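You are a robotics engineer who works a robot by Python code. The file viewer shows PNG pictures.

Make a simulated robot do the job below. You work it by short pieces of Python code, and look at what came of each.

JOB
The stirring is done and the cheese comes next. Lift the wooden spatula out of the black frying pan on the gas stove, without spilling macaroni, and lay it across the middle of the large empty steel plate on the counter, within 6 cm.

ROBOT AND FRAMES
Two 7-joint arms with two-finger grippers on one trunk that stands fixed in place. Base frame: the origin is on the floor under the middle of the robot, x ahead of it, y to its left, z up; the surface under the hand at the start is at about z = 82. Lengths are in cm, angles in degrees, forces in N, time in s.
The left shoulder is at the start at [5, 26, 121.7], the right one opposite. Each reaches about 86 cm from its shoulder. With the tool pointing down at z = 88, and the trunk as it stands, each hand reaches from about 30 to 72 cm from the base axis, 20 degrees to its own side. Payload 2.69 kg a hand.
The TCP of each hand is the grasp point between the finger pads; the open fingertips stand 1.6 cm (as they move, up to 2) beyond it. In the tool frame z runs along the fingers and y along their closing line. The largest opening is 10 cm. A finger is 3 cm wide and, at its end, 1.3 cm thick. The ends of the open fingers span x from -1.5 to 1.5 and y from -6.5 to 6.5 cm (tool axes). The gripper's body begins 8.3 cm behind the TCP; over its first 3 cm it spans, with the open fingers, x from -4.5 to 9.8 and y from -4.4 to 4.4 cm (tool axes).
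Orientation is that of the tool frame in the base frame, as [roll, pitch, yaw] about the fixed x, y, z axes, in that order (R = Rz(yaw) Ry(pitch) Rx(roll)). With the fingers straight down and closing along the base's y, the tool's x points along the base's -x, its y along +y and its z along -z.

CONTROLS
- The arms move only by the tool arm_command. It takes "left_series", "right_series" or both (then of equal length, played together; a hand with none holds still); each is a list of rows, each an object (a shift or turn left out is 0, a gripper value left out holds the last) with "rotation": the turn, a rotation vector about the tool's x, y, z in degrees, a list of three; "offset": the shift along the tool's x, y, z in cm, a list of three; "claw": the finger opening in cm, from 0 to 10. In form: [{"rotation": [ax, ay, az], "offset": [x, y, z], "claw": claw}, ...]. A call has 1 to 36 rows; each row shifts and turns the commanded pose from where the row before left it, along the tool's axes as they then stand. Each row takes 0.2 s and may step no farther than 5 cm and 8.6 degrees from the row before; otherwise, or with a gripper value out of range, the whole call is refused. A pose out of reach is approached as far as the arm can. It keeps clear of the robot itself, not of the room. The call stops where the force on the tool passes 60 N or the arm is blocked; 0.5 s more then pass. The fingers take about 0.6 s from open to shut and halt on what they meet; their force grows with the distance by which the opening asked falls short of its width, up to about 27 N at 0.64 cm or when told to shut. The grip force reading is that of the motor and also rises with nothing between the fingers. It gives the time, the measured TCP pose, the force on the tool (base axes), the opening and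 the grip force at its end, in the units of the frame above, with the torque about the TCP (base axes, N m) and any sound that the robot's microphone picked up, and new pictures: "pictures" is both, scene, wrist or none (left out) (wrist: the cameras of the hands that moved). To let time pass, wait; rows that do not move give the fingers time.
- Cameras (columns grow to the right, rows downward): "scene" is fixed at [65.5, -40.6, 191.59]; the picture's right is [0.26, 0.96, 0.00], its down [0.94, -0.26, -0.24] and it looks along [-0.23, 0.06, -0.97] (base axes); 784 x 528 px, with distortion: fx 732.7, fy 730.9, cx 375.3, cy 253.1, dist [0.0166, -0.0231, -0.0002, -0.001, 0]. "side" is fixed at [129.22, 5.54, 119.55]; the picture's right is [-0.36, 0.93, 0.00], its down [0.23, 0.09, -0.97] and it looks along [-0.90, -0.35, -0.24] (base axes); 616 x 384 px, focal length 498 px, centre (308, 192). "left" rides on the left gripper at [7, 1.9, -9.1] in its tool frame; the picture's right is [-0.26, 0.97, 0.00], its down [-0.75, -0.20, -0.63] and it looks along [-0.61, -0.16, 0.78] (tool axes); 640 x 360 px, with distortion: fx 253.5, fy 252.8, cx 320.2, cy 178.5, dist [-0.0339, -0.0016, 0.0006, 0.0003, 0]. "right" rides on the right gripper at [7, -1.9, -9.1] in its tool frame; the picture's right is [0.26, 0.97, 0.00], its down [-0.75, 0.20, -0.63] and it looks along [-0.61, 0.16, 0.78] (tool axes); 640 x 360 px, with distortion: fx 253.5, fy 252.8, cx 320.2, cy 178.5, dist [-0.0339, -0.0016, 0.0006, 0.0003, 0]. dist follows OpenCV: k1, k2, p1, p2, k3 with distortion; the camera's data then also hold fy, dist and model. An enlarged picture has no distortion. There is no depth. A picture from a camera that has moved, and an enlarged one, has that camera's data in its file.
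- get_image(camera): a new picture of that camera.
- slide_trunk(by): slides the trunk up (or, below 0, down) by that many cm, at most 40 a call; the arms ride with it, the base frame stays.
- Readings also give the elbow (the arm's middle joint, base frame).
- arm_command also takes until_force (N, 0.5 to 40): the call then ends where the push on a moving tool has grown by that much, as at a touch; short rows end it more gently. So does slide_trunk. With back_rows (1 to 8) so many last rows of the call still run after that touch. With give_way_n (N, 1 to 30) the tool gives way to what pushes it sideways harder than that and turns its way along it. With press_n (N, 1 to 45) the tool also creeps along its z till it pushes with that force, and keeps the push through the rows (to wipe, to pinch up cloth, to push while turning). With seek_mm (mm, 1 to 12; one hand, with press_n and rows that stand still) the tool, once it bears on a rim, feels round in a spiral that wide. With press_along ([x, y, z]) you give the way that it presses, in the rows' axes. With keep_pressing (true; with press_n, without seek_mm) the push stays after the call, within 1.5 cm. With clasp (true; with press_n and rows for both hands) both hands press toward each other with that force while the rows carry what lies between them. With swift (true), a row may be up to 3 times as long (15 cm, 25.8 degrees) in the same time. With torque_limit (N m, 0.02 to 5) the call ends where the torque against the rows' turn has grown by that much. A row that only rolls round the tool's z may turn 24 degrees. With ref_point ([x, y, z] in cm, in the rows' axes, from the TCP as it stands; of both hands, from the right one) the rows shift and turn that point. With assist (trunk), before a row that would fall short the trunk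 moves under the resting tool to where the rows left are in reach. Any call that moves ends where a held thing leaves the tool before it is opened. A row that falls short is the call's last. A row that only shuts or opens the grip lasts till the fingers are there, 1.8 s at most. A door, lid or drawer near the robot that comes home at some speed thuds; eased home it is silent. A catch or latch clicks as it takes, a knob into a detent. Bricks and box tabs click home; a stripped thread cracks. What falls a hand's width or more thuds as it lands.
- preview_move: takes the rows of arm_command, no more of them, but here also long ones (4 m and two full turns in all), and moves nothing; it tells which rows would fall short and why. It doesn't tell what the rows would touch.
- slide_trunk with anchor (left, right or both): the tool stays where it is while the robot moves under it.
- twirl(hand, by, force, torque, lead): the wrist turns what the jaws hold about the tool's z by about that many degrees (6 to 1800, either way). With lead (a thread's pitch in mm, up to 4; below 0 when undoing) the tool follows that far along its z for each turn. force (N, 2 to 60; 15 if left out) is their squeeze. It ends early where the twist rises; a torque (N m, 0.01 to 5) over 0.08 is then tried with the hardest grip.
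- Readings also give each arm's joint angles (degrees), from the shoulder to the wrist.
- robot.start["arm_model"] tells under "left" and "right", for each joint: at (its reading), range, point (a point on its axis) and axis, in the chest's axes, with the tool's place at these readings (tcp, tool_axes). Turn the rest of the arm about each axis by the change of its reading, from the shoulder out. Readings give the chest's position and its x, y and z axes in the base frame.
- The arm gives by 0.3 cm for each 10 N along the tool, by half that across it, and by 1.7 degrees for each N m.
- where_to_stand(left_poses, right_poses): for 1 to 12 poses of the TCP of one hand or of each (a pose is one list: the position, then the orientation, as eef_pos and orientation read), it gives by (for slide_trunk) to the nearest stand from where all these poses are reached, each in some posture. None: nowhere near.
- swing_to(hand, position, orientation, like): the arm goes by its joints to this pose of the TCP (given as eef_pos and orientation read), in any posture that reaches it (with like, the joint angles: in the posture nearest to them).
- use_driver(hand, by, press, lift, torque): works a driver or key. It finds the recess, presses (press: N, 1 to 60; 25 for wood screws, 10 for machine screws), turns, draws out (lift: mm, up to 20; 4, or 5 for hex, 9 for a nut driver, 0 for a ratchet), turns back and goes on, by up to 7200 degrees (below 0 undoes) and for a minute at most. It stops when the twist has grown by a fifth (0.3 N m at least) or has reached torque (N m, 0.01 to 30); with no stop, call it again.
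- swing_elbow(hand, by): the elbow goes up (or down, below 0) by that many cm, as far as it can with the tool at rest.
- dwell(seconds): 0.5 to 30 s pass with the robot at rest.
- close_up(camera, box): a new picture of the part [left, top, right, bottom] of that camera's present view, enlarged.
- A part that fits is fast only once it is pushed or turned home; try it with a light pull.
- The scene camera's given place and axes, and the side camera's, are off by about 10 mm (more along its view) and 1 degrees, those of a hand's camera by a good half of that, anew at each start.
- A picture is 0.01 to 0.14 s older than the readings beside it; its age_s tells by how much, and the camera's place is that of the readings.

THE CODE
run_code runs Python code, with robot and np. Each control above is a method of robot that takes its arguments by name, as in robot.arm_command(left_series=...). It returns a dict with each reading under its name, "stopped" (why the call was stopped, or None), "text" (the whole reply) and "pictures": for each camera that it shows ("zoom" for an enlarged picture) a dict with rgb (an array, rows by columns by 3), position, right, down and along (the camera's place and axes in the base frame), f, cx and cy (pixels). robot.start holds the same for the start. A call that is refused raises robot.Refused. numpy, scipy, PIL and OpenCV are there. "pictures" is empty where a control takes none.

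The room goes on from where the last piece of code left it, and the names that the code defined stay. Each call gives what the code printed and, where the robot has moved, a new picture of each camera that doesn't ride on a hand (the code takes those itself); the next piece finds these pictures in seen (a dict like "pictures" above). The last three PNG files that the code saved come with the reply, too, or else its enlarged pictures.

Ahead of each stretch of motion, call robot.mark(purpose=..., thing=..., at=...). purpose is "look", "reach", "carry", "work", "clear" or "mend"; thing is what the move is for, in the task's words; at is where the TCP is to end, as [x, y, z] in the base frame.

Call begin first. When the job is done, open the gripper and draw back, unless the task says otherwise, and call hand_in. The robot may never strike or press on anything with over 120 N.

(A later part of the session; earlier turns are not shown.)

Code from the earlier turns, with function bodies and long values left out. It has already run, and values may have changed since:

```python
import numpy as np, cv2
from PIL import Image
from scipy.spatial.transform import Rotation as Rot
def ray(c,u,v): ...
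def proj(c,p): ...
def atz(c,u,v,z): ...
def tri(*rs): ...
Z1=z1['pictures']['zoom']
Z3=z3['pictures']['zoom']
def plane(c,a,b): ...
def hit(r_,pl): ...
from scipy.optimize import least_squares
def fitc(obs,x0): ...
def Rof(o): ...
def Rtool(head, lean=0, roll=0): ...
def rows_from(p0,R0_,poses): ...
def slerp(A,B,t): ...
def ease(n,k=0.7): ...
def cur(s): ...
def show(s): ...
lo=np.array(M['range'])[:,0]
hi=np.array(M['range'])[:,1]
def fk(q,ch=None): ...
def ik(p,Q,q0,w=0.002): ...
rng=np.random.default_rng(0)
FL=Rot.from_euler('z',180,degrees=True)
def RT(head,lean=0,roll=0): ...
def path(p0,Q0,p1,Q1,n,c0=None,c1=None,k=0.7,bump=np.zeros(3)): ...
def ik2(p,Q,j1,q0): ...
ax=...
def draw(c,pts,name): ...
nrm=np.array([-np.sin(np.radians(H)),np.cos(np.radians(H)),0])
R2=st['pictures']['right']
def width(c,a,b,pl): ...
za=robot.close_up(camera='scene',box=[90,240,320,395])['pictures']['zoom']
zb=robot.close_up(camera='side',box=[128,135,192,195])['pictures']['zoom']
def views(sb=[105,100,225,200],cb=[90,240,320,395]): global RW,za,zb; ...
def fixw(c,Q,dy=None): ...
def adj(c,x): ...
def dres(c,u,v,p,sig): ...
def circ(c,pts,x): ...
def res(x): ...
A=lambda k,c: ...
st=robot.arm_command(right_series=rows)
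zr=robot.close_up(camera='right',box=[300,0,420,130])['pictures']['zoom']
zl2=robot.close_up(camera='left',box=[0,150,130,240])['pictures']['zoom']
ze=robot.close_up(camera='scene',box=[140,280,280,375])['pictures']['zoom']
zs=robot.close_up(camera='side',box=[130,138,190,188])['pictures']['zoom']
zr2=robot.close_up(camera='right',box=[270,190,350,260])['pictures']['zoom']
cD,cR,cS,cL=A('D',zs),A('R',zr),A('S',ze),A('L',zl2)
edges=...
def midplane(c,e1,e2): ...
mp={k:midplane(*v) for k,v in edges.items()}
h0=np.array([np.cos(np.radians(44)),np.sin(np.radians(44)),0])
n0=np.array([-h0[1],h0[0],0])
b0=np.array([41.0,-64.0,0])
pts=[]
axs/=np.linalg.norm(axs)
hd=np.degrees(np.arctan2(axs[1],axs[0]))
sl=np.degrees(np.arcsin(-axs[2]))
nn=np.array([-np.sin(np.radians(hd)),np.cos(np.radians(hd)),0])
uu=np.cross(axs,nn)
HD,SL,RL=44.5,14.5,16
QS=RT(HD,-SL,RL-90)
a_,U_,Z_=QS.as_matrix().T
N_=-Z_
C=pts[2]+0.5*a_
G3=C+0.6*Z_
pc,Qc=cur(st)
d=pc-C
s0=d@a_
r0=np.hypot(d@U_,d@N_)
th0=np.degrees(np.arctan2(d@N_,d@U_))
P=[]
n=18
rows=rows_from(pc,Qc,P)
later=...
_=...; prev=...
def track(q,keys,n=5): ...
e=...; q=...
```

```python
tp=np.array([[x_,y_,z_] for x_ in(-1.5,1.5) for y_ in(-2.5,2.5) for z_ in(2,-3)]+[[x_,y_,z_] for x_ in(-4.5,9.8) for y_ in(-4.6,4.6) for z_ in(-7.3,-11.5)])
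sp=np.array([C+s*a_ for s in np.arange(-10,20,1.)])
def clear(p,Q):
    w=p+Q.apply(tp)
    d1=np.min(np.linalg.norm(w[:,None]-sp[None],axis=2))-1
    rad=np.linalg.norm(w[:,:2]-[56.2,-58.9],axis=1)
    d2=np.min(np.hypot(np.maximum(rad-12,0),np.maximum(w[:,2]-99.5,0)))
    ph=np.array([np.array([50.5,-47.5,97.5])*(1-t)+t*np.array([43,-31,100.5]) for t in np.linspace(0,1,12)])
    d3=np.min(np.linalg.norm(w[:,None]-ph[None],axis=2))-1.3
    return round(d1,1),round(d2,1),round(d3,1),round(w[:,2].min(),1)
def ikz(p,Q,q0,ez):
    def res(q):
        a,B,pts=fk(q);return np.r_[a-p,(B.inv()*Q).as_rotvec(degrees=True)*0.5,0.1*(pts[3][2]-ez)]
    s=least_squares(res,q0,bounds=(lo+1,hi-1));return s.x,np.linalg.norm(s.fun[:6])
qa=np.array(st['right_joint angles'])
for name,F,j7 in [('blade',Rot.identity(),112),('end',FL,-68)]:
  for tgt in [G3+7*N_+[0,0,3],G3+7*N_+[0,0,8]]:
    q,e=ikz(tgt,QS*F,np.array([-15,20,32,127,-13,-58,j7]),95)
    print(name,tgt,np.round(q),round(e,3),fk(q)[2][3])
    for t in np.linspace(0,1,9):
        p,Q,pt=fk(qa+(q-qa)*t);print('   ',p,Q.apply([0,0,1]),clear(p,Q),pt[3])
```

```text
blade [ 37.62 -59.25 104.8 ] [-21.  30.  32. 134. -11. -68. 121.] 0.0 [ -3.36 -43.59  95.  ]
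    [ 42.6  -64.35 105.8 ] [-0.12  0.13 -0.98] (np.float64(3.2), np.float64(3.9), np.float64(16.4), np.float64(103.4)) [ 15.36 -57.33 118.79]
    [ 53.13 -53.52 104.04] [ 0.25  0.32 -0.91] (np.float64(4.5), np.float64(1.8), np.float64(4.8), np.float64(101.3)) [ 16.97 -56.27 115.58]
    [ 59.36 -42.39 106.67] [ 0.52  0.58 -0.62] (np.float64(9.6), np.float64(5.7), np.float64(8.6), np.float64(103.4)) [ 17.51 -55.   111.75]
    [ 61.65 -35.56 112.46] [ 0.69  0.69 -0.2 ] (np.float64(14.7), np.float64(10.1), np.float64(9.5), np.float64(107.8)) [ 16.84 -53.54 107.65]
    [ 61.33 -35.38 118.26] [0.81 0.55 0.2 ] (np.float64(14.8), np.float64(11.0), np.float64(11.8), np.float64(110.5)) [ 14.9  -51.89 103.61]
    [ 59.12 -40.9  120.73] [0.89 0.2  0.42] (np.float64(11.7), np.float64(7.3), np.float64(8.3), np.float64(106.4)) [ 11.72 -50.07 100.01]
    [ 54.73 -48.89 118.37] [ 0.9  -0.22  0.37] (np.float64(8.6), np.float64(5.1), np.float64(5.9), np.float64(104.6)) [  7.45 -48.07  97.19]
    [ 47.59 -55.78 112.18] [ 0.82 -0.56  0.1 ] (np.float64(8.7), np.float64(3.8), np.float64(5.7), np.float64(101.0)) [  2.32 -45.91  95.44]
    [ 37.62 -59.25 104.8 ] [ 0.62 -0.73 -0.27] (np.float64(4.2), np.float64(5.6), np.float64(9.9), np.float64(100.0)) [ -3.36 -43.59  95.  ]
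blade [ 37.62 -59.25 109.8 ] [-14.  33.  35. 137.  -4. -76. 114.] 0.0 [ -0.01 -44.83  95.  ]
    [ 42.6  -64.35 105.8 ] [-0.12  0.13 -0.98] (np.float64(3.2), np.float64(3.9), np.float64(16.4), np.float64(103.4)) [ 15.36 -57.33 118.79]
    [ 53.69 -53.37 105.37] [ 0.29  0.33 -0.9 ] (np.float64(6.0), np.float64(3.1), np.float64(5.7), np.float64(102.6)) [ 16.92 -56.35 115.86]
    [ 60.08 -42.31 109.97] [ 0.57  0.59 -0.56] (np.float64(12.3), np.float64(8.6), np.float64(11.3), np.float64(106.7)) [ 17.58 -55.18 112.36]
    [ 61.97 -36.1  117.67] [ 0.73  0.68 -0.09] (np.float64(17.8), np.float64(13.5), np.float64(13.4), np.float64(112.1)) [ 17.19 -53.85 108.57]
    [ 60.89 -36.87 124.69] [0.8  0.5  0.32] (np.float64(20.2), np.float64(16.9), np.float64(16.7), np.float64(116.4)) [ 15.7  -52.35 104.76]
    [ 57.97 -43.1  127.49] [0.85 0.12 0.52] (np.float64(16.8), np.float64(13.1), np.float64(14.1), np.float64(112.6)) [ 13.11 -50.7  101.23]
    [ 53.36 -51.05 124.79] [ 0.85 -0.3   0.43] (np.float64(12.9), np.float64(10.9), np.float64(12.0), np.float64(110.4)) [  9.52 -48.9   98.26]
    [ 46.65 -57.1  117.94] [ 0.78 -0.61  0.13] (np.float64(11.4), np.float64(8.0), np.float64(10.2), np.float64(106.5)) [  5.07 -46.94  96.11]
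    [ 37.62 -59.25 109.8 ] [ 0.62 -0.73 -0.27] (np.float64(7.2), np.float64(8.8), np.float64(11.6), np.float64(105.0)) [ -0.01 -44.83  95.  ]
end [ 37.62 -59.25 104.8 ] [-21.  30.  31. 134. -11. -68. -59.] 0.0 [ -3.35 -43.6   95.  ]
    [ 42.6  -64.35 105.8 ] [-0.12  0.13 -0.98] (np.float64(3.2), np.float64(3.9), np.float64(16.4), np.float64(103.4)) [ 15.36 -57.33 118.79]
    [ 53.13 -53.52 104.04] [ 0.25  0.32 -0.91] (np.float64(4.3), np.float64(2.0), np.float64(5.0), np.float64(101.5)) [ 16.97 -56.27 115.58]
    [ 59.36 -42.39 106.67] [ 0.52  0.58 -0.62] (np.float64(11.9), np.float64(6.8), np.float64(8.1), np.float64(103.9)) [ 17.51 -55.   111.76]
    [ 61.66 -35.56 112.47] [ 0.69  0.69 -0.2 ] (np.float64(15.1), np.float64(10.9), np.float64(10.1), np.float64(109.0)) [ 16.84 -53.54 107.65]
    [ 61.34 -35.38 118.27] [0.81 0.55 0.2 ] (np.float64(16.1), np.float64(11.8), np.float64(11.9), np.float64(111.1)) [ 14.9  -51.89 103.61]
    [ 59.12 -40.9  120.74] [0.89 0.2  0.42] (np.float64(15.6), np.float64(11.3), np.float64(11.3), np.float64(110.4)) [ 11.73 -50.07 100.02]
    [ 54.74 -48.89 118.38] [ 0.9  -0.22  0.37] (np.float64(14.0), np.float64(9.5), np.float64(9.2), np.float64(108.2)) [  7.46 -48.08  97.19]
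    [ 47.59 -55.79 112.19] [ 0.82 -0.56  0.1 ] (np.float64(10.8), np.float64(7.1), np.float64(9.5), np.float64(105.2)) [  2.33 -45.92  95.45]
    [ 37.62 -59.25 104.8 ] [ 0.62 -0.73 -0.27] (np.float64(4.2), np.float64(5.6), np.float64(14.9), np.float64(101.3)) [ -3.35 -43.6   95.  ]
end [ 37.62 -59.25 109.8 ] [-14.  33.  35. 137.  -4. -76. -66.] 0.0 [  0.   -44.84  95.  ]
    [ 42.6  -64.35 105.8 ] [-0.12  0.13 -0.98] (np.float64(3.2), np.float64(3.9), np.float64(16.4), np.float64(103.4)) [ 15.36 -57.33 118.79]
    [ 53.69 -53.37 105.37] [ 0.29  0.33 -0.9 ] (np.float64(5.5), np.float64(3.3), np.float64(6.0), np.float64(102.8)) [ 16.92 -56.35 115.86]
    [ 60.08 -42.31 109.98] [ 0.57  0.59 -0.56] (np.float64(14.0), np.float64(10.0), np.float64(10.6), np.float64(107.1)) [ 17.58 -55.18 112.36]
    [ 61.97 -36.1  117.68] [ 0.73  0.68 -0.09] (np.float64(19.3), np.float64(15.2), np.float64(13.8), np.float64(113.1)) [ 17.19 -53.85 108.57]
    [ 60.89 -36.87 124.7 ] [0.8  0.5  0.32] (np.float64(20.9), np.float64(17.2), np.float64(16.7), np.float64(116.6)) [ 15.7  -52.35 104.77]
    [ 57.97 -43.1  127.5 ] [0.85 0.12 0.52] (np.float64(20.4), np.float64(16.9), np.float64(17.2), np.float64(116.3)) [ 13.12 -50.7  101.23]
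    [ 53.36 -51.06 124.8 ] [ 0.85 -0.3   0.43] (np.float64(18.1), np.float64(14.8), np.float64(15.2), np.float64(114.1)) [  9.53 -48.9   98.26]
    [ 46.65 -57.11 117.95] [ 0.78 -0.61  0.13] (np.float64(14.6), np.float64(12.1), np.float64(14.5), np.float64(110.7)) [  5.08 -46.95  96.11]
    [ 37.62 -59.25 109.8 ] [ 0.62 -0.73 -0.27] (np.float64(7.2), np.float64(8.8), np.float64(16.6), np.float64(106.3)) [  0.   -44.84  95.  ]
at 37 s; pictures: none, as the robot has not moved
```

```python
QE=QS*FL
pre3=G3+5.5*N_+[0,0,8.5]
qE,e=ikz(pre3,QE,np.array([-15,25,32,127,-13,-58,-68]),96);print(pre3,qE,e,fk(qE)[2][3])
def rot_to(Q,zdir):
    z0=Q.apply([0,0,1]);zdir=np.array(zdir,float);zdir/=np.linalg.norm(zdir);v=np.cross(z0,zdir)
    return Rot.from_rotvec(v/np.linalg.norm(v)*np.arccos(z0@zdir))*Q
for T1,zd_ in [([42,-57,114],[0.75,-0.1,-0.65]),([42,-58,115],[0.9,-0.1,-0.42]),([43,-58,116],[0.95,-0.05,-0.25])]:
    Q1=rot_to(Qc,zd_)
    qs,w=track(qa,[(T1,Q1)],12);q1=qs[-1];print(T1,zd_,np.round(q1),round(w,2),fk(q1)[2][3],Q1.as_matrix()[:,0])
    for t in np.linspace(0,1,7):
        p,Q,pt=fk(q1+(qE-q1)*t);print('   ',p,Q.apply([0,0,1]),[float(v) for v in clear(p,Q)],pt[3])
qs,w=track(qE,[(G3+4*N_,QE),(G3,QE)]+[(p,Q*FL) for p,Q,_ in later],5)
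for q in qs: print(np.round(q),fk(q)[2][3])
print(w)
```

```text
[ 38.56 -60.35 109.9 ] [-14.16  35.71  34.68 134.22  -3.41 -75.26 -64.07] 4.9886627477309376e-14 [  0.24 -46.25  96.  ]
[42, -57, 114] [0.75, -0.1, -0.65] [ 66. 114. -63. 119. -96.  42. -26.] 0.0 [ -5.42 -56.9  127.47] [0.53 0.68 0.5 ]
    [ 42. -57. 114.] [ 0.75 -0.1  -0.65] [11.6, 11.3, 16.3, 110.5] [ -5.42 -56.9  127.47]
    [ 49.75 -40.37 119.75] [ 0.86  0.37 -0.36] [23.9, 19.3, 16.5, 116.5] [  1.98 -58.72 125.83]
    [ 51.12 -30.15 127.57] [0.8  0.59 0.09] [29.5, 25.6, 19.5, 120.9] [  7.74 -59.01 121.16]
    [ 50.79 -30.85 134.12] [0.77 0.41 0.49] [31.5, 27.1, 23.2, 124.3] [ 10.72 -57.8  114.44]
    [ 50.46 -40.39 133.82] [ 0.82 -0.06  0.57] [28.7, 24.5, 21.5, 122.0] [ 10.33 -55.2  107.04]
    [ 47.5  -52.33 124.49] [ 0.81 -0.52  0.26] [21.0, 17.9, 17.4, 115.7] [  6.62 -51.3  100.45]
    [ 38.56 -60.35 109.9 ] [ 0.62 -0.73 -0.27] [6.5, 8.4, 16.4, 106.4] [  0.24 -46.25  96.  ]
[42, -58, 115] [0.9, -0.1, -0.42] [  73.  119.  -76.  122. -108.   22.  -18.] 0.0 [ -8.43 -55.9  126.34] [0.37 0.68 0.63]
    [ 42. -58. 115.] [ 0.9  -0.1  -0.42] [12.1, 12.2, 17.6, 111.6] [ -8.43 -55.9  126.34]
    [ 49.35 -41.95 121.82] [ 0.93  0.34 -0.15] [23.5, 19.6, 17.7, 116.7] [ -0.29 -58.37 126.26]
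    [ 50.59 -31.55 129.18] [0.82 0.53 0.24] [29.5, 25.7, 19.4, 120.8] [  6.58 -59.08 122.38]
    [ 50.18 -31.58 134.94] [0.76 0.33 0.56] [31.8, 27.4, 23.3, 124.5] [ 10.58 -58.09 115.73]
    [ 49.99 -40.44 134.14] [ 0.79 -0.12  0.6 ] [29.0, 24.8, 21.6, 122.1] [ 10.79 -55.54 107.92]
    [ 47.35 -52.09 124.57] [ 0.8  -0.55  0.26] [21.2, 18.1, 17.3, 115.8] [  7.1  -51.54 100.78]
    [ 38.56 -60.35 109.9 ] [ 0.62 -0.73 -0.27] [6.5, 8.4, 16.4, 106.4] [  0.24 -46.25  96.  ]
[43, -58, 116] [0.95, -0.05, -0.25] [  85.  118.  -88.  120. -112.   12.  -17.] 0.0 [ -8.8  -56.06 123.05] [0.23 0.65 0.73]
    [ 43. -58. 116.] [ 0.97 -0.05 -0.25] [13.3, 13.3, 17.8, 111.7] [ -8.8  -56.06 123.05]
    [ 49.5  -43.12 124.34] [0.94 0.33 0.01] [23.9, 20.2, 18.8, 117.9] [ -0.72 -58.47 124.85]
    [ 50.62 -32.75 131.4 ] [0.8  0.48 0.34] [30.1, 26.6, 20.5, 121.9] [  6.68 -59.08 122.19]
    [ 50.2  -32.19 136.25] [0.73 0.28 0.62] [32.4, 28.0, 24.1, 125.3] [ 11.3  -58.02 116.02]
    [ 50.16 -40.41 134.69] [ 0.78 -0.15  0.61] [29.5, 25.2, 21.9, 122.6] [ 11.78 -55.43 108.14]
    [ 47.66 -51.79 124.66] [ 0.79 -0.56  0.26] [21.5, 18.2, 17.2, 115.9] [  7.84 -51.47 100.77]
    [ 38.56 -60.35 109.9 ] [ 0.62 -0.73 -0.27] [6.5, 8.4, 16.4, 106.4] [  0.24 -46.25  96.  ]
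[-19.  28.  30. 125. -14. -59. -59.] [ -2.48 -42.21  93.89]
[-15.  30.  29. 117. -13. -56. -58.] [ -0.28 -43.57  94.21]
[ -5.  39.  27. 118.  -6. -67. -62.] [  4.61 -47.44  96.53]
[  9.  43.  27. 124.  16. -97. -63.] [ 10.29 -49.24  98.76]
[  48.   49.  -24.  109.   46. -114.  -35.] [ 22.76 -50.52 108.3 ]
[  66.   15.  -43.   60.   47. -108.  -37.] [ 35.05 -33.02 109.75]
[ 64.   4. -47.  32.  43. -87. -46.] [ 35.4  -26.98 108.69]
0.0008991757606509943
at 37 s; pictures: none, as the robot has not moved
```

```python
from scipy.interpolate import PchipInterpolator,CubicSpline
def solve_wrist(p,j5,j6,j7,q0):
    def res(q4):
        q=np.r_[q4,j5,j6,j7];return np.r_[fk(q)[0]-p,0.002*(q4-q0[:4])]
    s=least_squares(res,q0[:4],bounds=(lo[:4]+1,hi[:4]-1));return np.r_[s.x,j5,j6,j7]
# side-elbow end posture
qG,e=ik(pre3,QE,np.array([75,100,-105,127,0,-80,0.]));print(np.round(qG),e,fk(qG)[2][3])
tk=[0,.25,.55,.8,1]
ppath=CubicSpline(tk,[pc,[44,-62,110.5],[45,-58,114],[42,-58,113],pre3],bc_type='natural')
q=qa.copy();PP=[];QQ=[]
for t in np.linspace(0,1,61):
    w=qa[4:]+(qG[4:]-qa[4:])*t
    q=solve_wrist(ppath(t),*w,q);p,Q,pt=fk(q);PP.append(p);QQ.append(Q)
    if round(t*60)%6==0: print(np.round(q),p,Q.apply([0,0,1]),[float(v) for v in clear(p,Q)],pt[3])
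ang=np.r_[0,np.cumsum([np.degrees((a.inv()*b).magnitude()) for a,b in zip(QQ[:-1],QQ[1:])])];print(ang[-1],np.degrees((QQ[-1].inv()*QE).magnitude()))
```

```text
[ 80. 107. -96. 134.   4. -75.  -6.] 0.00026903373741658126 [ -2.62 -58.2  122.81]
[ 67.  74. -49.  64. -99. 112. -56.] [ 42.44 -64.26 105.61] [-0.13  0.12 -0.98] [3.0, 3.7, 16.3, 103.2] [ 15.25 -57.37 118.77]
[ 64.  86. -51.  79. -88.  94. -51.] [ 43.04 -63.51 107.65] [ 0.16  0.08 -0.98] [4.4, 6.5, 16.0, 105.3] [  9.01 -58.88 121.2 ]
[ 62.  96. -54.  88. -78.  75. -46.] [ 43.67 -62.58 109.6 ] [ 0.41  0.11 -0.91] [6.2, 7.7, 15.8, 106.8] [  4.1  -59.06 123.59]
[ 59. 104. -57.  95. -68.  56. -41.] [ 44.34 -61.32 111.34] [ 0.61  0.14 -0.78] [8.4, 9.0, 16.1, 108.4] [  0.35 -58.53 125.82]
[ 57. 110. -61. 101. -58.  37. -36.] [ 44.93 -59.84 112.76] [ 0.77  0.15 -0.62] [10.5, 10.6, 15.7, 110.1] [ -2.33 -57.72 127.78]
[ 54. 114. -65. 109. -47.  19. -31.] [ 45.13 -58.5  113.73] [ 0.88  0.11 -0.46] [11.0, 11.8, 15.7, 111.3] [ -4.1  -56.89 129.43]
[ 52. 117. -68. 116. -37.  -0. -26.] [ 44.67 -57.67 114.11] [ 0.95  0.01 -0.32] [10.9, 11.9, 16.2, 111.1] [ -5.15 -56.21 130.71]
[ 50. 119. -71. 124. -27. -19. -21.] [ 43.54 -57.52 113.86] [ 0.96 -0.16 -0.23] [10.9, 11.4, 16.9, 109.5] [ -5.47 -55.87 131.44]
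[ 49. 118. -72. 130. -17. -37. -16.] [ 42. -58. 113.] [ 0.92 -0.36 -0.19] [9.8, 10.4, 17.3, 108.1] [ -4.89 -56.12 131.28]
[ 48. 114. -72. 134.  -6. -56. -11.] [ 40.31 -59.03 111.6 ] [ 0.8  -0.56 -0.2 ] [8.2, 9.3, 17.6, 106.9] [ -3.3  -56.97 130.01]
[ 49. 108. -71. 134.   4. -75.  -6.] [ 38.56 -60.35 109.9 ] [ 0.62 -0.74 -0.25] [6.3, 8.6, 17.0, 105.9] [ -0.74 -58.06 127.71]
180.96559804692748 10.596054497407275
at 37 s; pictures: none, as the robot has not moved
```

```python
dQ=(QE*QQ[-1].inv()).as_rotvec()
QQ2=[Rot.from_rotvec(dQ*np.clip((i/60-0.55)/0.45,0,1)**1.5)*Q for i,Q in enumerate(QQ)]
d0=(Qc*QQ2[0].inv()).as_rotvec()
QQ2=[Rot.from_rotvec(d0*max(0,1-i/15))*Q for i,Q in enumerate(QQ2)]
pre4=G3+5*N_+3.0*U_
pp2=CubicSpline([0,.25,.52,.76,1],[pc,[44,-62,110.5],[45,-58,113.5],[41.8,-58.2,111],pre4],bc_type='natural')
ang=np.r_[0,np.cumsum([np.degrees((a.inv()*b).magnitude()) for a,b in zip(QQ2[:-1],QQ2[1:])])]
n=26
w=np.ones(n);w[:3]=[.35,.65,.9];w[-4:]=[.9,.7,.45,.2];sN=np.cumsum(w)/w.sum()*ang[-1]
P=[]
for i,s in enumerate(sN):
    f=min(np.interp(s,ang,np.arange(61)),60);j=min(int(f),59)
    P.append((pp2(f/60),slerp(QQ2[j],QQ2[j+1],f-j),min(4.5,0.5+0.5*i)))
rows=rows_from(pc,Qc,P)
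print(max(np.linalg.norm(x['rotation']) for x in rows),max(np.linalg.norm(x['offset']) for x in rows),min(clear(p,Q)[0] for p,Q,_ in P))
ext=[(G3,QE,None)]+[(p,Q*FL,None) for p,Q,_ in later]
print(robot.preview_move(right_series=rows_from(pc,Qc,P+ext))['text'])
qs,w=track(qa,[(p,Q) for p,Q,_ in P+ext],2)
for q in qs[1::3]+qs[-6:]: print(np.round(q),fk(q)[2][3])
print(w)
```

```text
8.141494198121727 1.2561516620619524 1.5
every row is in reach
[ 63.  80. -48.  72. -94. 104. -54.] [ 12.16 -58.28 119.66]
[ 59.  96. -51.  87. -78.  76. -47.] [  4.3  -59.06 123.66]
[ 62. 106. -61.  98. -65.  49. -38.] [ -0.91 -58.29 126.05]
[ 64. 112. -70. 108. -58.  25. -25.] [ -4.21 -57.36 127.05]
[ 54. 118. -72. 118. -53.  -3. -10.] [ -5.63 -56.16 130.3 ]
[ 48. 119. -76. 126. -37. -27.  -6.] [ -5.15 -55.99 131.42]
[ 49. 113. -81. 130. -24. -49.  -2.] [ -3.22 -57.15 129.35]
[ 51. 105. -82. 130. -11. -68.   5.] [  0.16 -58.48 126.03]
[ 52. 100. -82. 128.  -4. -75.   9.] [  2.01 -58.87 124.43]
[ 64. 100. -65. 124.  40. -70. -15.] [  1.75 -58.86 124.24]
[ 70.   8. -71.  32.  66. -81. -42.] [ 36.26 -28.52 111.14]
[ 50.  96. -85. 117.  -8. -69.  14.] [  4.09 -59.09 122.78]
[ 56.  97. -76. 118.   4. -68.  -0.] [  3.38 -59.04 123.42]
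[ 64. 100. -65. 124.  40. -70. -15.] [  1.75 -58.86 124.24]
[ 75.  65. -63. 109.  64. -96. -22.] [ 20.38 -55.17 118.5 ]
[ 76.  21. -68.  60.  70. -98. -31.] [ 35.7  -36.41 114.98]
[ 70.   8. -71.  32.  66. -81. -42.] [ 36.26 -28.52 111.14]
0.0010342644146881315
at 37 s; pictures: scene, side
```

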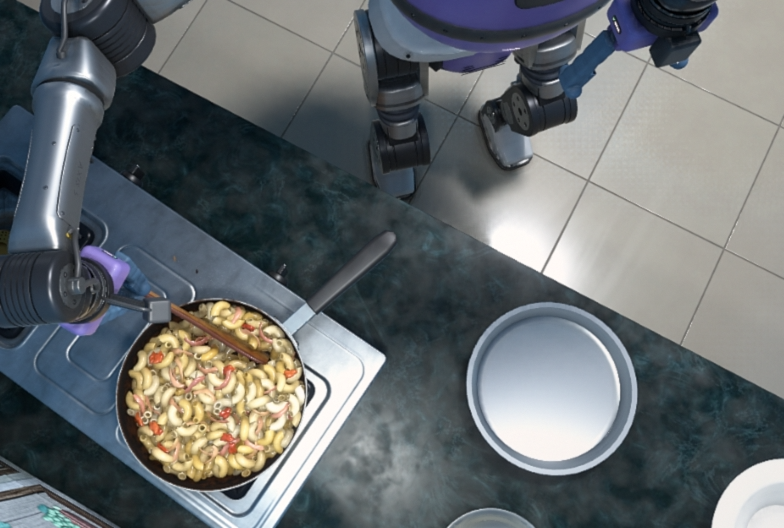

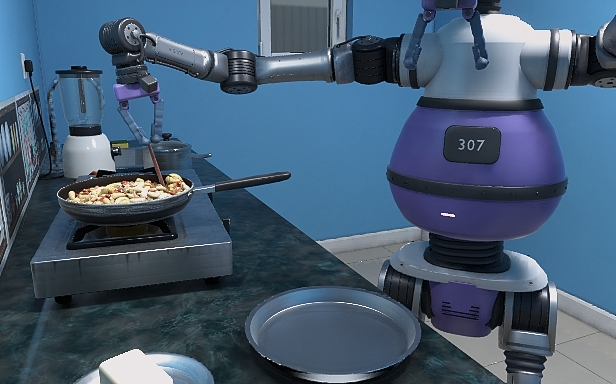

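```python
robot.mark(purpose='mend',thing='wooden spatula',at=[float(v) for v in pre4])
st=robot.arm_command(right_series=rows);show(st)
pc,Qc=cur(st);print(pc-pre4,np.degrees((Qc.inv()*QE).magnitude()))
views(sb=[115,100,265,200],cb=[50,190,330,390])
im=cv2.resize(RW['rgb'],(1280,720),interpolation=cv2.INTER_CUBIC)
for s in [-9,-6,-3,0,3,6]:
    for y in (-0.95,0.95):
        u=proj(A('R',RW),C+s*a_+y*U_)*2;cv2.circle(im,(int(u[0]),int(u[1])),3,(0,255,0),-1)
Image.fromarray(im).save('a.png')
```

```text
stopped None
time 42.3
right_eef_pos [40.0, -60.89, 103.81]
right_orientation [-106.0, -14.5, -135.5]
right_ft_force [-0.4, 0.1, 0.1]
right_moment [0.0, 0.01, 0.04]
right_width 4.47
right_finger_force 0.1
right_joint angles [49.1, 100.4, -79.2, 127.8, -3.5, -75.2, 9.9]
right_elbow [2.19, -58.89, 124.26]
[ 0.04 -0.09 -0.25] 4.11095151414157e-14
at 43 s; pictures: scene, side, b.png, c.png, a.png
```

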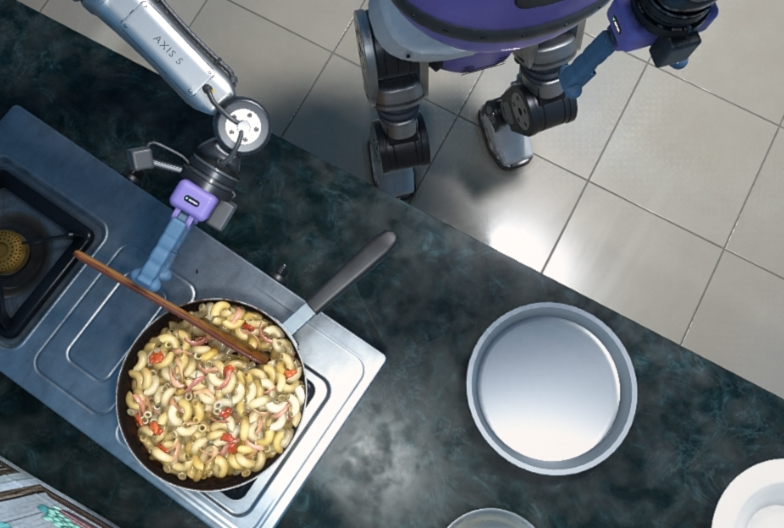

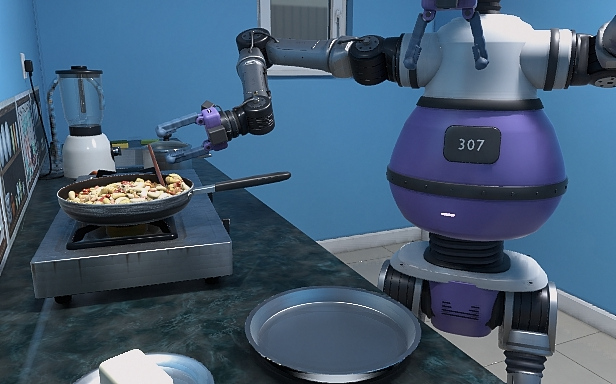

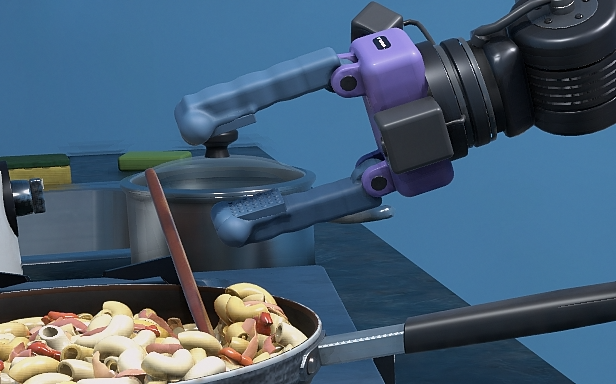

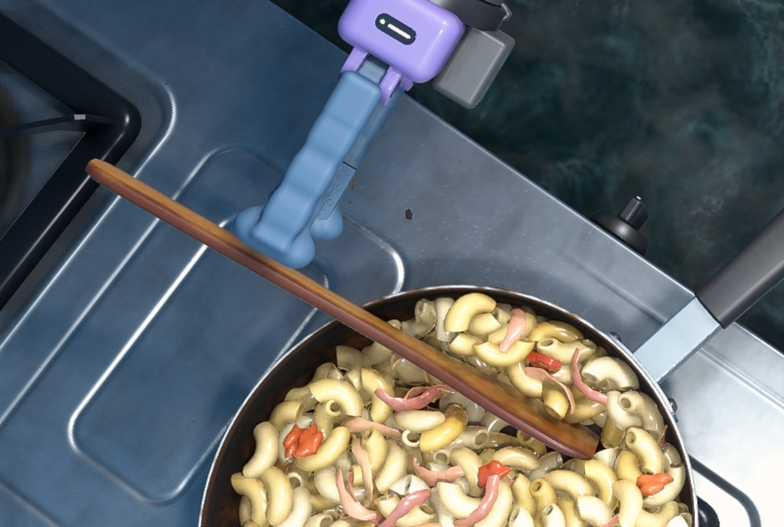

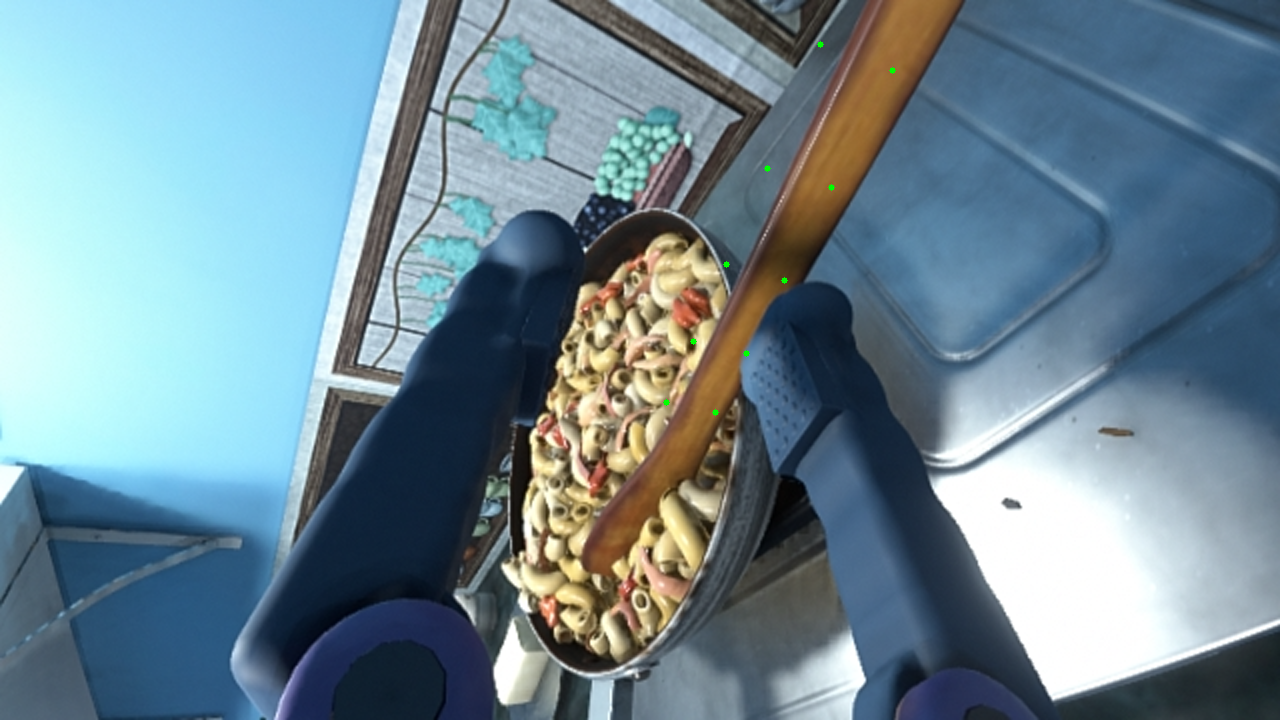

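```python
cR=A('R',RW);pl=(C,N_)
up=[(869,0),(818,118),(762,243),(702,362),(668,430)];lw=[(965,0),(897,120),(829,243),(738,390),(708,445)]
for nm,cc in (('adj',cR),('fixw',fixw(RW,Qc))):
  fit=[]
  for L_ in (up,lw):
    E=np.array([[(hit(ray(cc,u/2,v/2),pl)-C)@b for b in (a_,U_)] for u,v in L_]);print(nm,E.round(2).tolist());fit.append(np.polyfit(E[:,0],E[:,1],1))
  print(fit,np.degrees(np.arctan((fit[0][0]+fit[1][0])/2)))
# in-plane curvature from the scene view
cS=A('S',za)
for uv in [(90,167),(150,198),(210,233),(270,271),(330,305),(390,342),(450,378),(520,418),(590,448)]:
    p=hit(ray(cS,*uv),(C+0.3*U_,U_));print(uv,round((p-C)@a_,2),round((p-C)@N_,2))
print('tcp',proj(cR,pc)*2,proj(A('D',zb),pc+Qc.apply([0,0,1])),proj(cS,pc+Qc.apply([0,0,1])))
zr=robot.close_up(camera='right',box=[330,0,500,150])['pictures']['zoom'];Image.fromarray(zr['rgb']).save('a.png')
```

```text
adj [[-7.11, 0.31], [-4.52, 0.25], [-0.96, 0.21], [3.78, 0.37], [7.4, 0.47]]
adj [[-7.73, -1.74], [-5.04, -1.68], [-1.5, -1.67], [4.66, -1.33], [7.79, -1.33]]
[array([0.01, 0.33]), array([ 0.03, -1.54])] 1.229418040188614
fixw [[-7.41, 0.19], [-4.85, 0.15], [-1.32, 0.14], [3.36, 0.33], [6.93, 0.47]]
fixw [[-8.02, -1.88], [-5.35, -1.79], [-1.83, -1.74], [4.26, -1.35], [7.35, -1.32]]
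[array([0.02, 0.27]), array([ 0.04, -1.59])] 1.739681012027262
(90, 167) -9.52 -0.03
(150, 198) -6.4 0.12
(210, 233) -3.16 0.1
(270, 271) 0.19 -0.05
(330, 305) 3.47 -0.02
(390, 342) 6.86 -0.13
(450, 378) 10.26 -0.19
(520, 418) 14.21 -0.18
(590, 448) 17.95 0.27
tcp [672.29 336.3 ] [213.05 174.47] [290.15 220.65]
at 43 s; pictures: a.png
```

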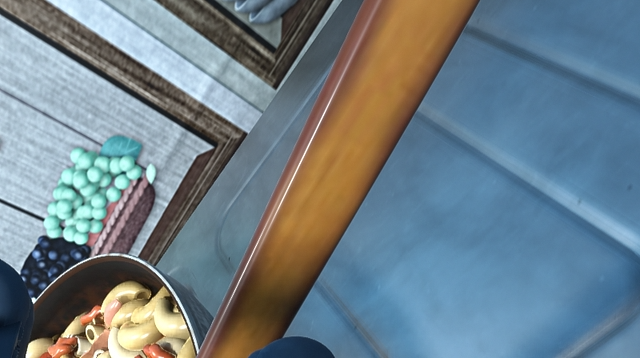

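```python
pc,Qc=cur(st)
print(RW['position']-Qc.apply([7,-1.9,-9.1]),pc)
C2=C-0.62*U_
QE2=RT(HD-0.5,-13.2,RL-90)*FL
G4=C2+0.65*Z_-0.3*a_
d=pc-G4;dU=d@U_;rest=d-dU*U_
fu=[.88,.62,.34,.13,.03,0,0,0,0,0];fn=[.99,.96,.9,.8,.65,.47,.29,.14,.04,0]
P=[(G4+dU*u*U_+rest*v,slerp(Qc,QE2,1-u),4.3 if i>6 else None) for i,(u,v) in enumerate(zip(fu,fn))]
P=[(p,Q,None) for p,Q,_ in P]
rows=rows_from(pc,Qc,P)
print(robot.preview_move(right_series=rows)['text'])
robot.mark(purpose='mend',thing='wooden spatula',at=[float(v) for v in G4])
st=robot.arm_command(right_series=rows);show(st)
pc,Qc=cur(st);print(Qc.inv().apply(G4-pc))
views(sb=[125,125,215,195],cb=[80,220,250,340])
```

```text
[ 40.05 -60.74 103.73] [ 40.   -60.89 103.81]
every row is in reach
stopped None
time 45.0
right_eef_pos [41.7, -64.5, 99.5]
right_orientation [-106.1, -13.3, -136.1]
right_ft_force [0.8, 0.8, -0.6]
right_moment [-0.01, 0.0, -0.02]
right_width 4.47
right_finger_force 0.1
right_joint angles [46.4, 96.1, -81.5, 117.0, -7.8, -69.1, 16.0]
right_elbow [4.02, -58.87, 122.89]
[0.13 0.11 0.03]
at 45 s; pictures: scene, side, a.png, b.png, c.png
```

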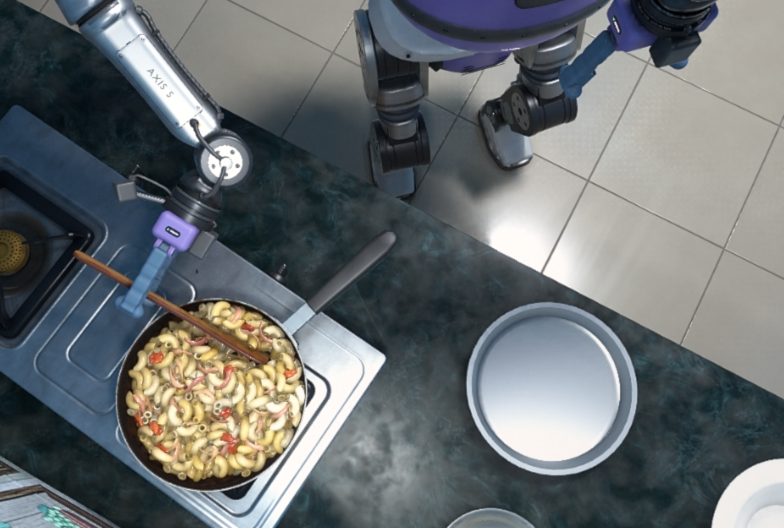

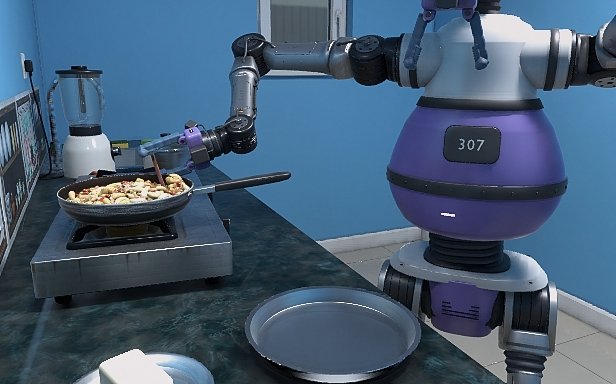

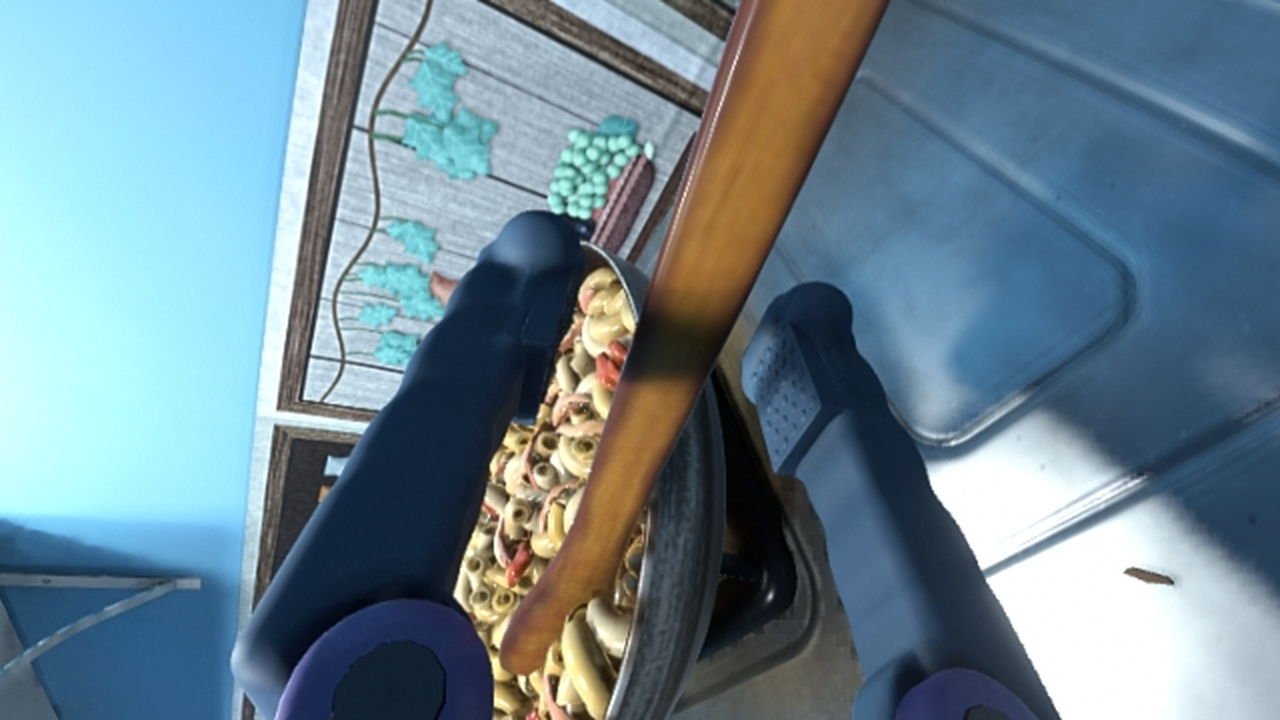

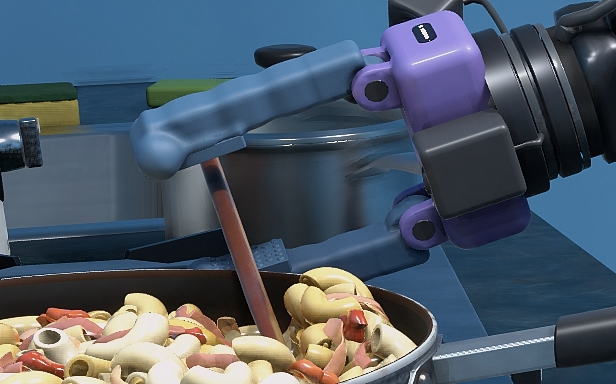

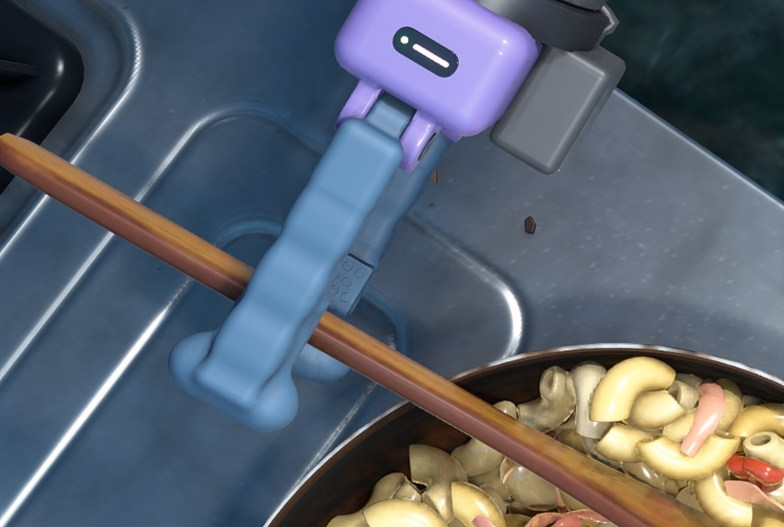

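```python
robot.mark(purpose='mend',thing='wooden spatula',at=[float(v) for v in pc])
st=robot.arm_command(right_series=[{'claw':3.2},{'claw':2.3},{'claw':1.7},{'claw':1.05},{'offset':[0,0,0]}]);show(st)
views(sb=[125,125,215,195],cb=[80,220,320,390])
```

```text
stopped None
time 46.8
right_eef_pos [41.69, -64.48, 99.51]
right_orientation [-106.1, -13.3, -136.1]
right_ft_force [0.1, -0.2, -0.8]
right_moment [0.0, -0.01, -0.01]
right_width 1.0
right_finger_force 0.4
right_joint angles [46.4, 96.1, -81.5, 117.0, -7.8, -69.1, 16.0]
right_elbow [4.02, -58.87, 122.89]
at 49 s; pictures: scene, side, a.png, b.png, c.png
```

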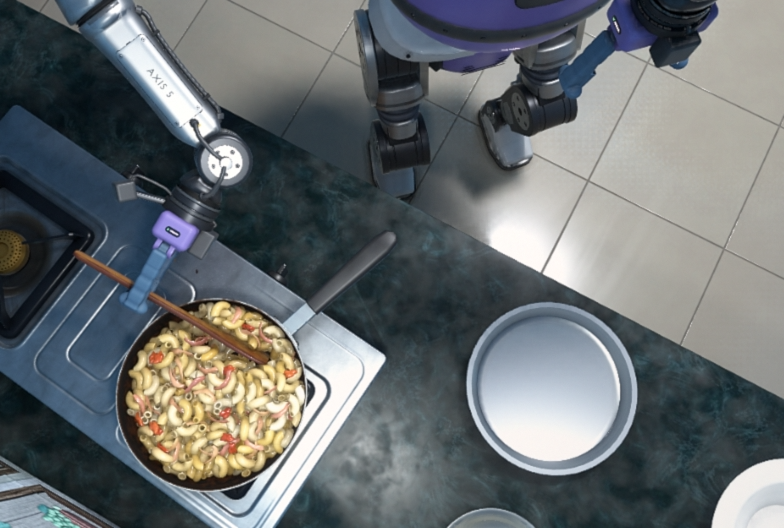

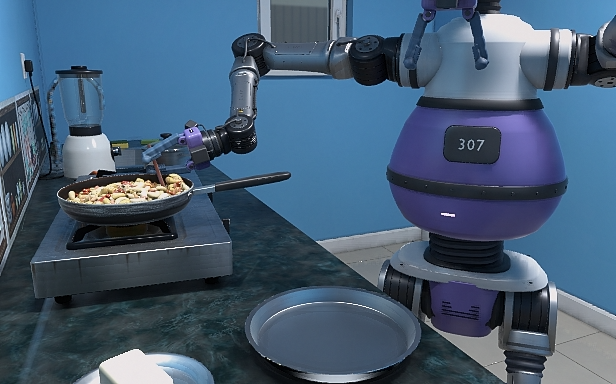

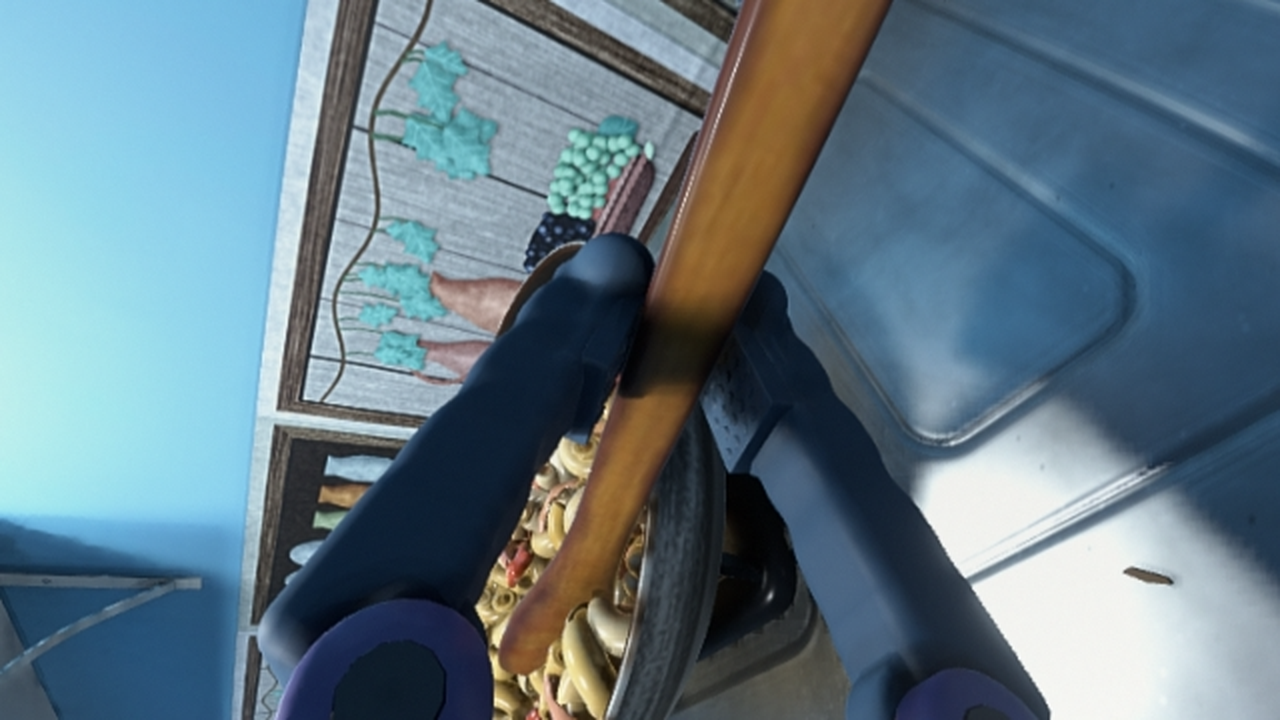

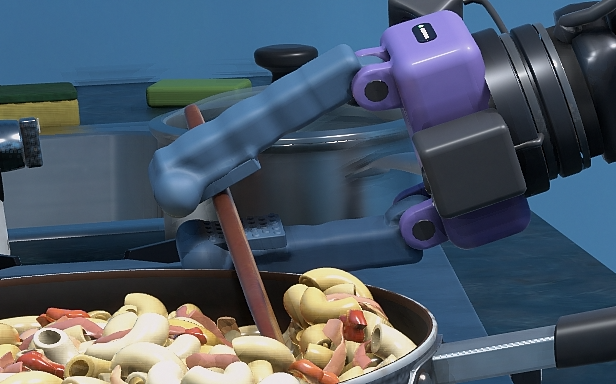

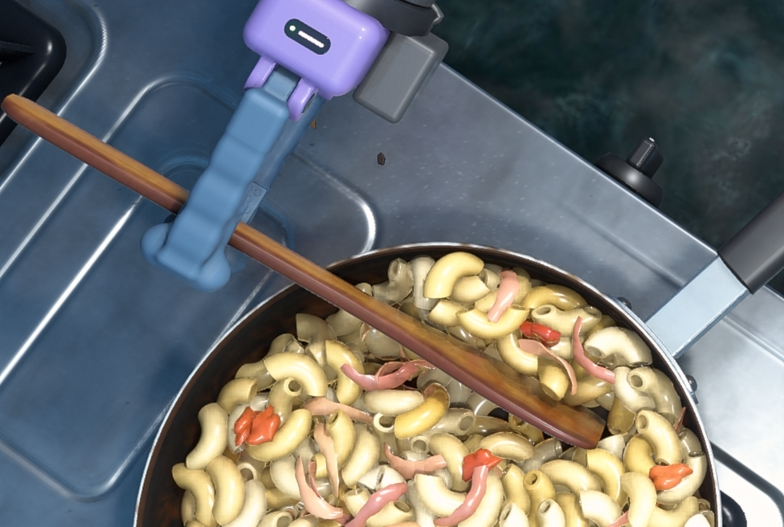

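```python
st=robot.arm_command(right_series=[{'claw':0.4},{'offset':[0,0,0]},{'offset':[0,0,0]}]);show(st)
views(sb=[125,125,215,195],cb=[80,220,320,390])
```

```text
stopped None
time 53.3
right_eef_pos [41.71, -64.48, 99.52]
right_orientation [-106.0, -13.0, -136.2]
right_ft_force [0.4, -0.8, 3.3]
right_moment [0.08, -0.08, -0.07]
right_width 0.66
right_finger_force 19.4
right_joint angles [46.4, 96.1, -81.5, 116.9, -7.8, -69.1, 16.3]
right_elbow [4.13, -58.97, 122.72]
at 53 s; pictures: scene, side, a.png, b.png, c.png
```

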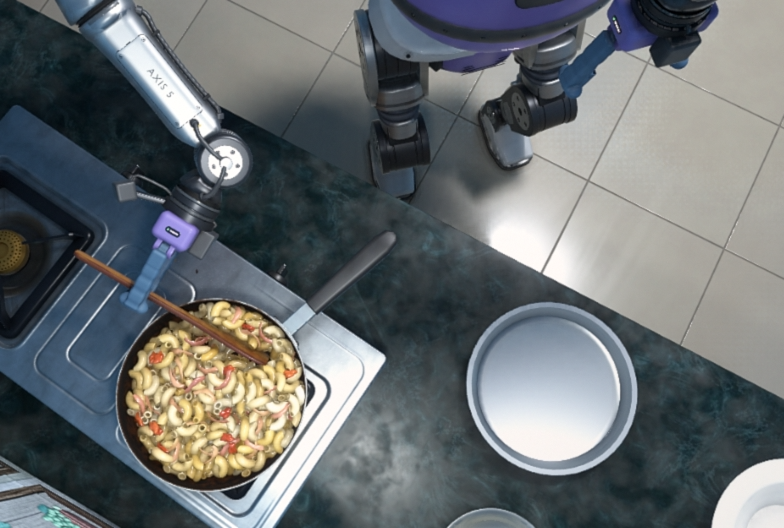

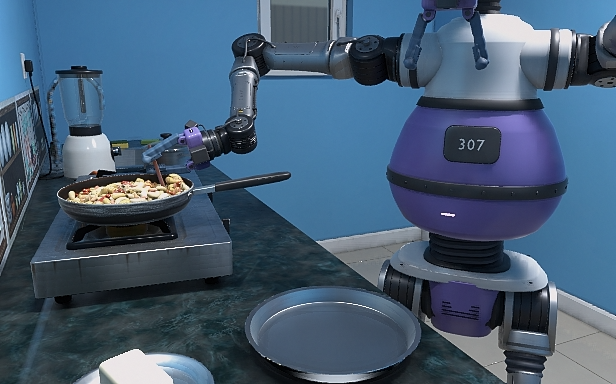

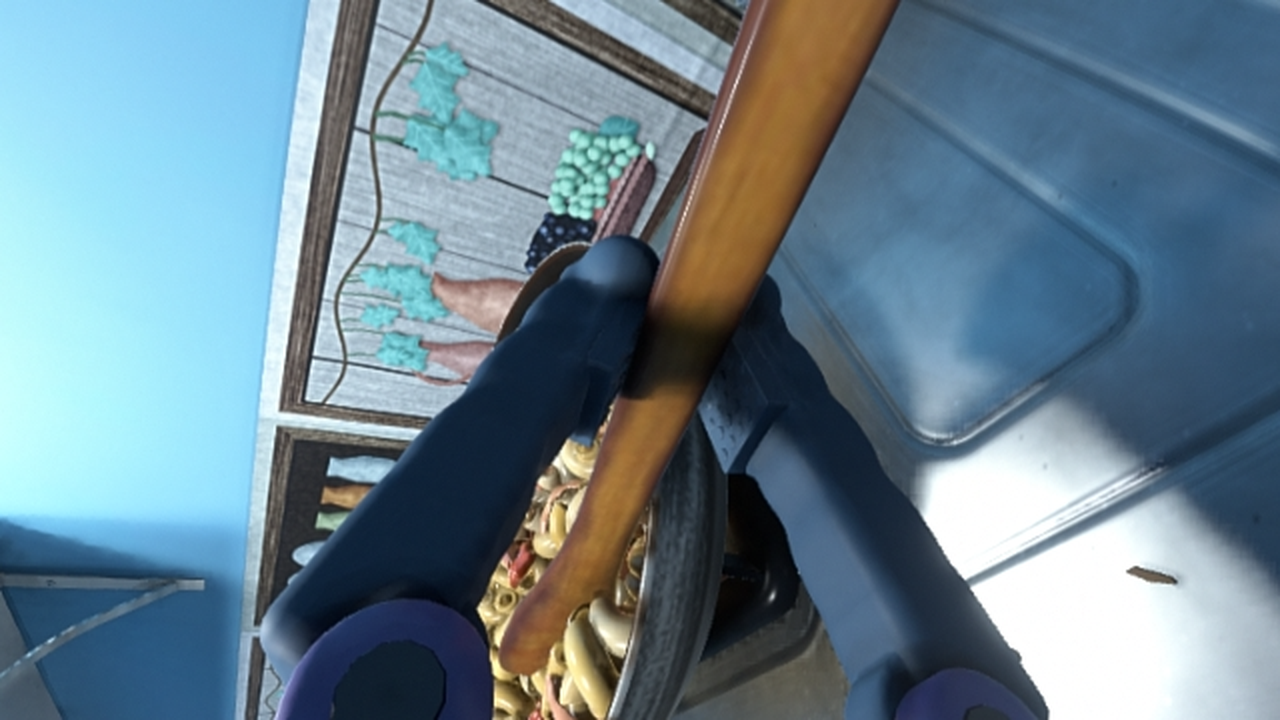

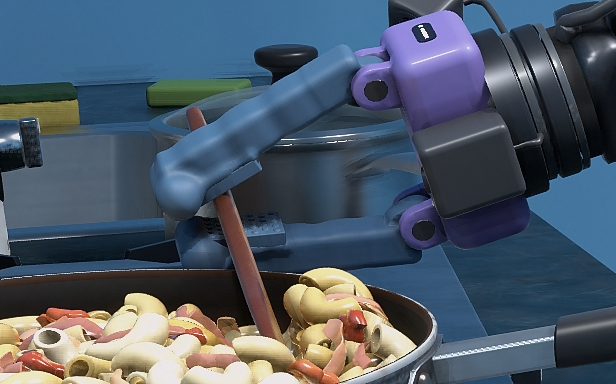

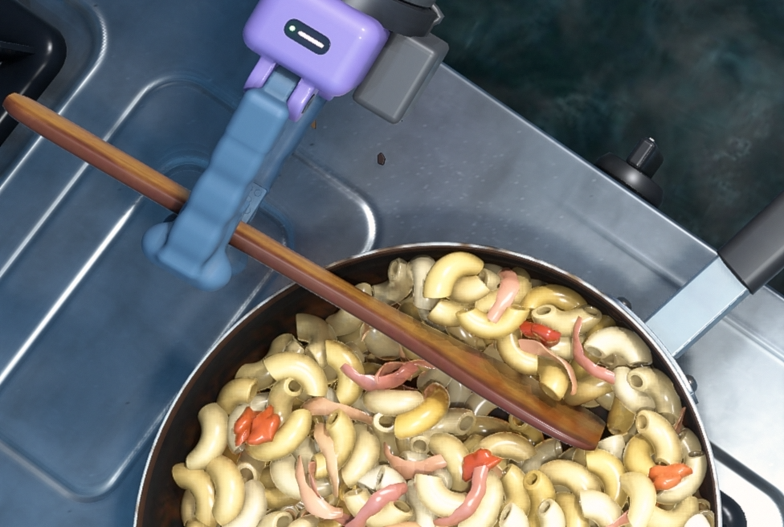

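```python
pc,Qc=cur(st);RWg=RW
Ulift=-Qc.apply([0,1,0])
T=pc+3.2*Ulift
rows=rows_from(pc,Qc,[(pc+d*Ulift,Qc,None) for d in [.15,.4,.7,1.05,1.45,1.85,2.25,2.65,3.0,3.2]])
robot.mark(purpose='carry',thing='wooden spatula',at=[float(v) for v in T])
st=robot.arm_command(right_series=rows,until_force=9);show(st)
views(sb=[115,110,235,205],cb=[70,210,320,390])
```

```text
stopped None
time 55.8
right_eef_pos [42.93, -64.67, 102.45]
right_orientation [-106.1, -13.3, -136.1]
right_ft_force [-0.2, 0.0, -0.8]
right_moment [0.01, 0.02, 0.04]
right_width 0.66
right_finger_force 19.9
right_joint angles [48.4, 97.5, -77.8, 117.8, -3.2, -68.1, 10.6]
right_elbow [3.46, -58.91, 123.39]
at 56 s; pictures: scene, side, a.png, b.png, c.png
```

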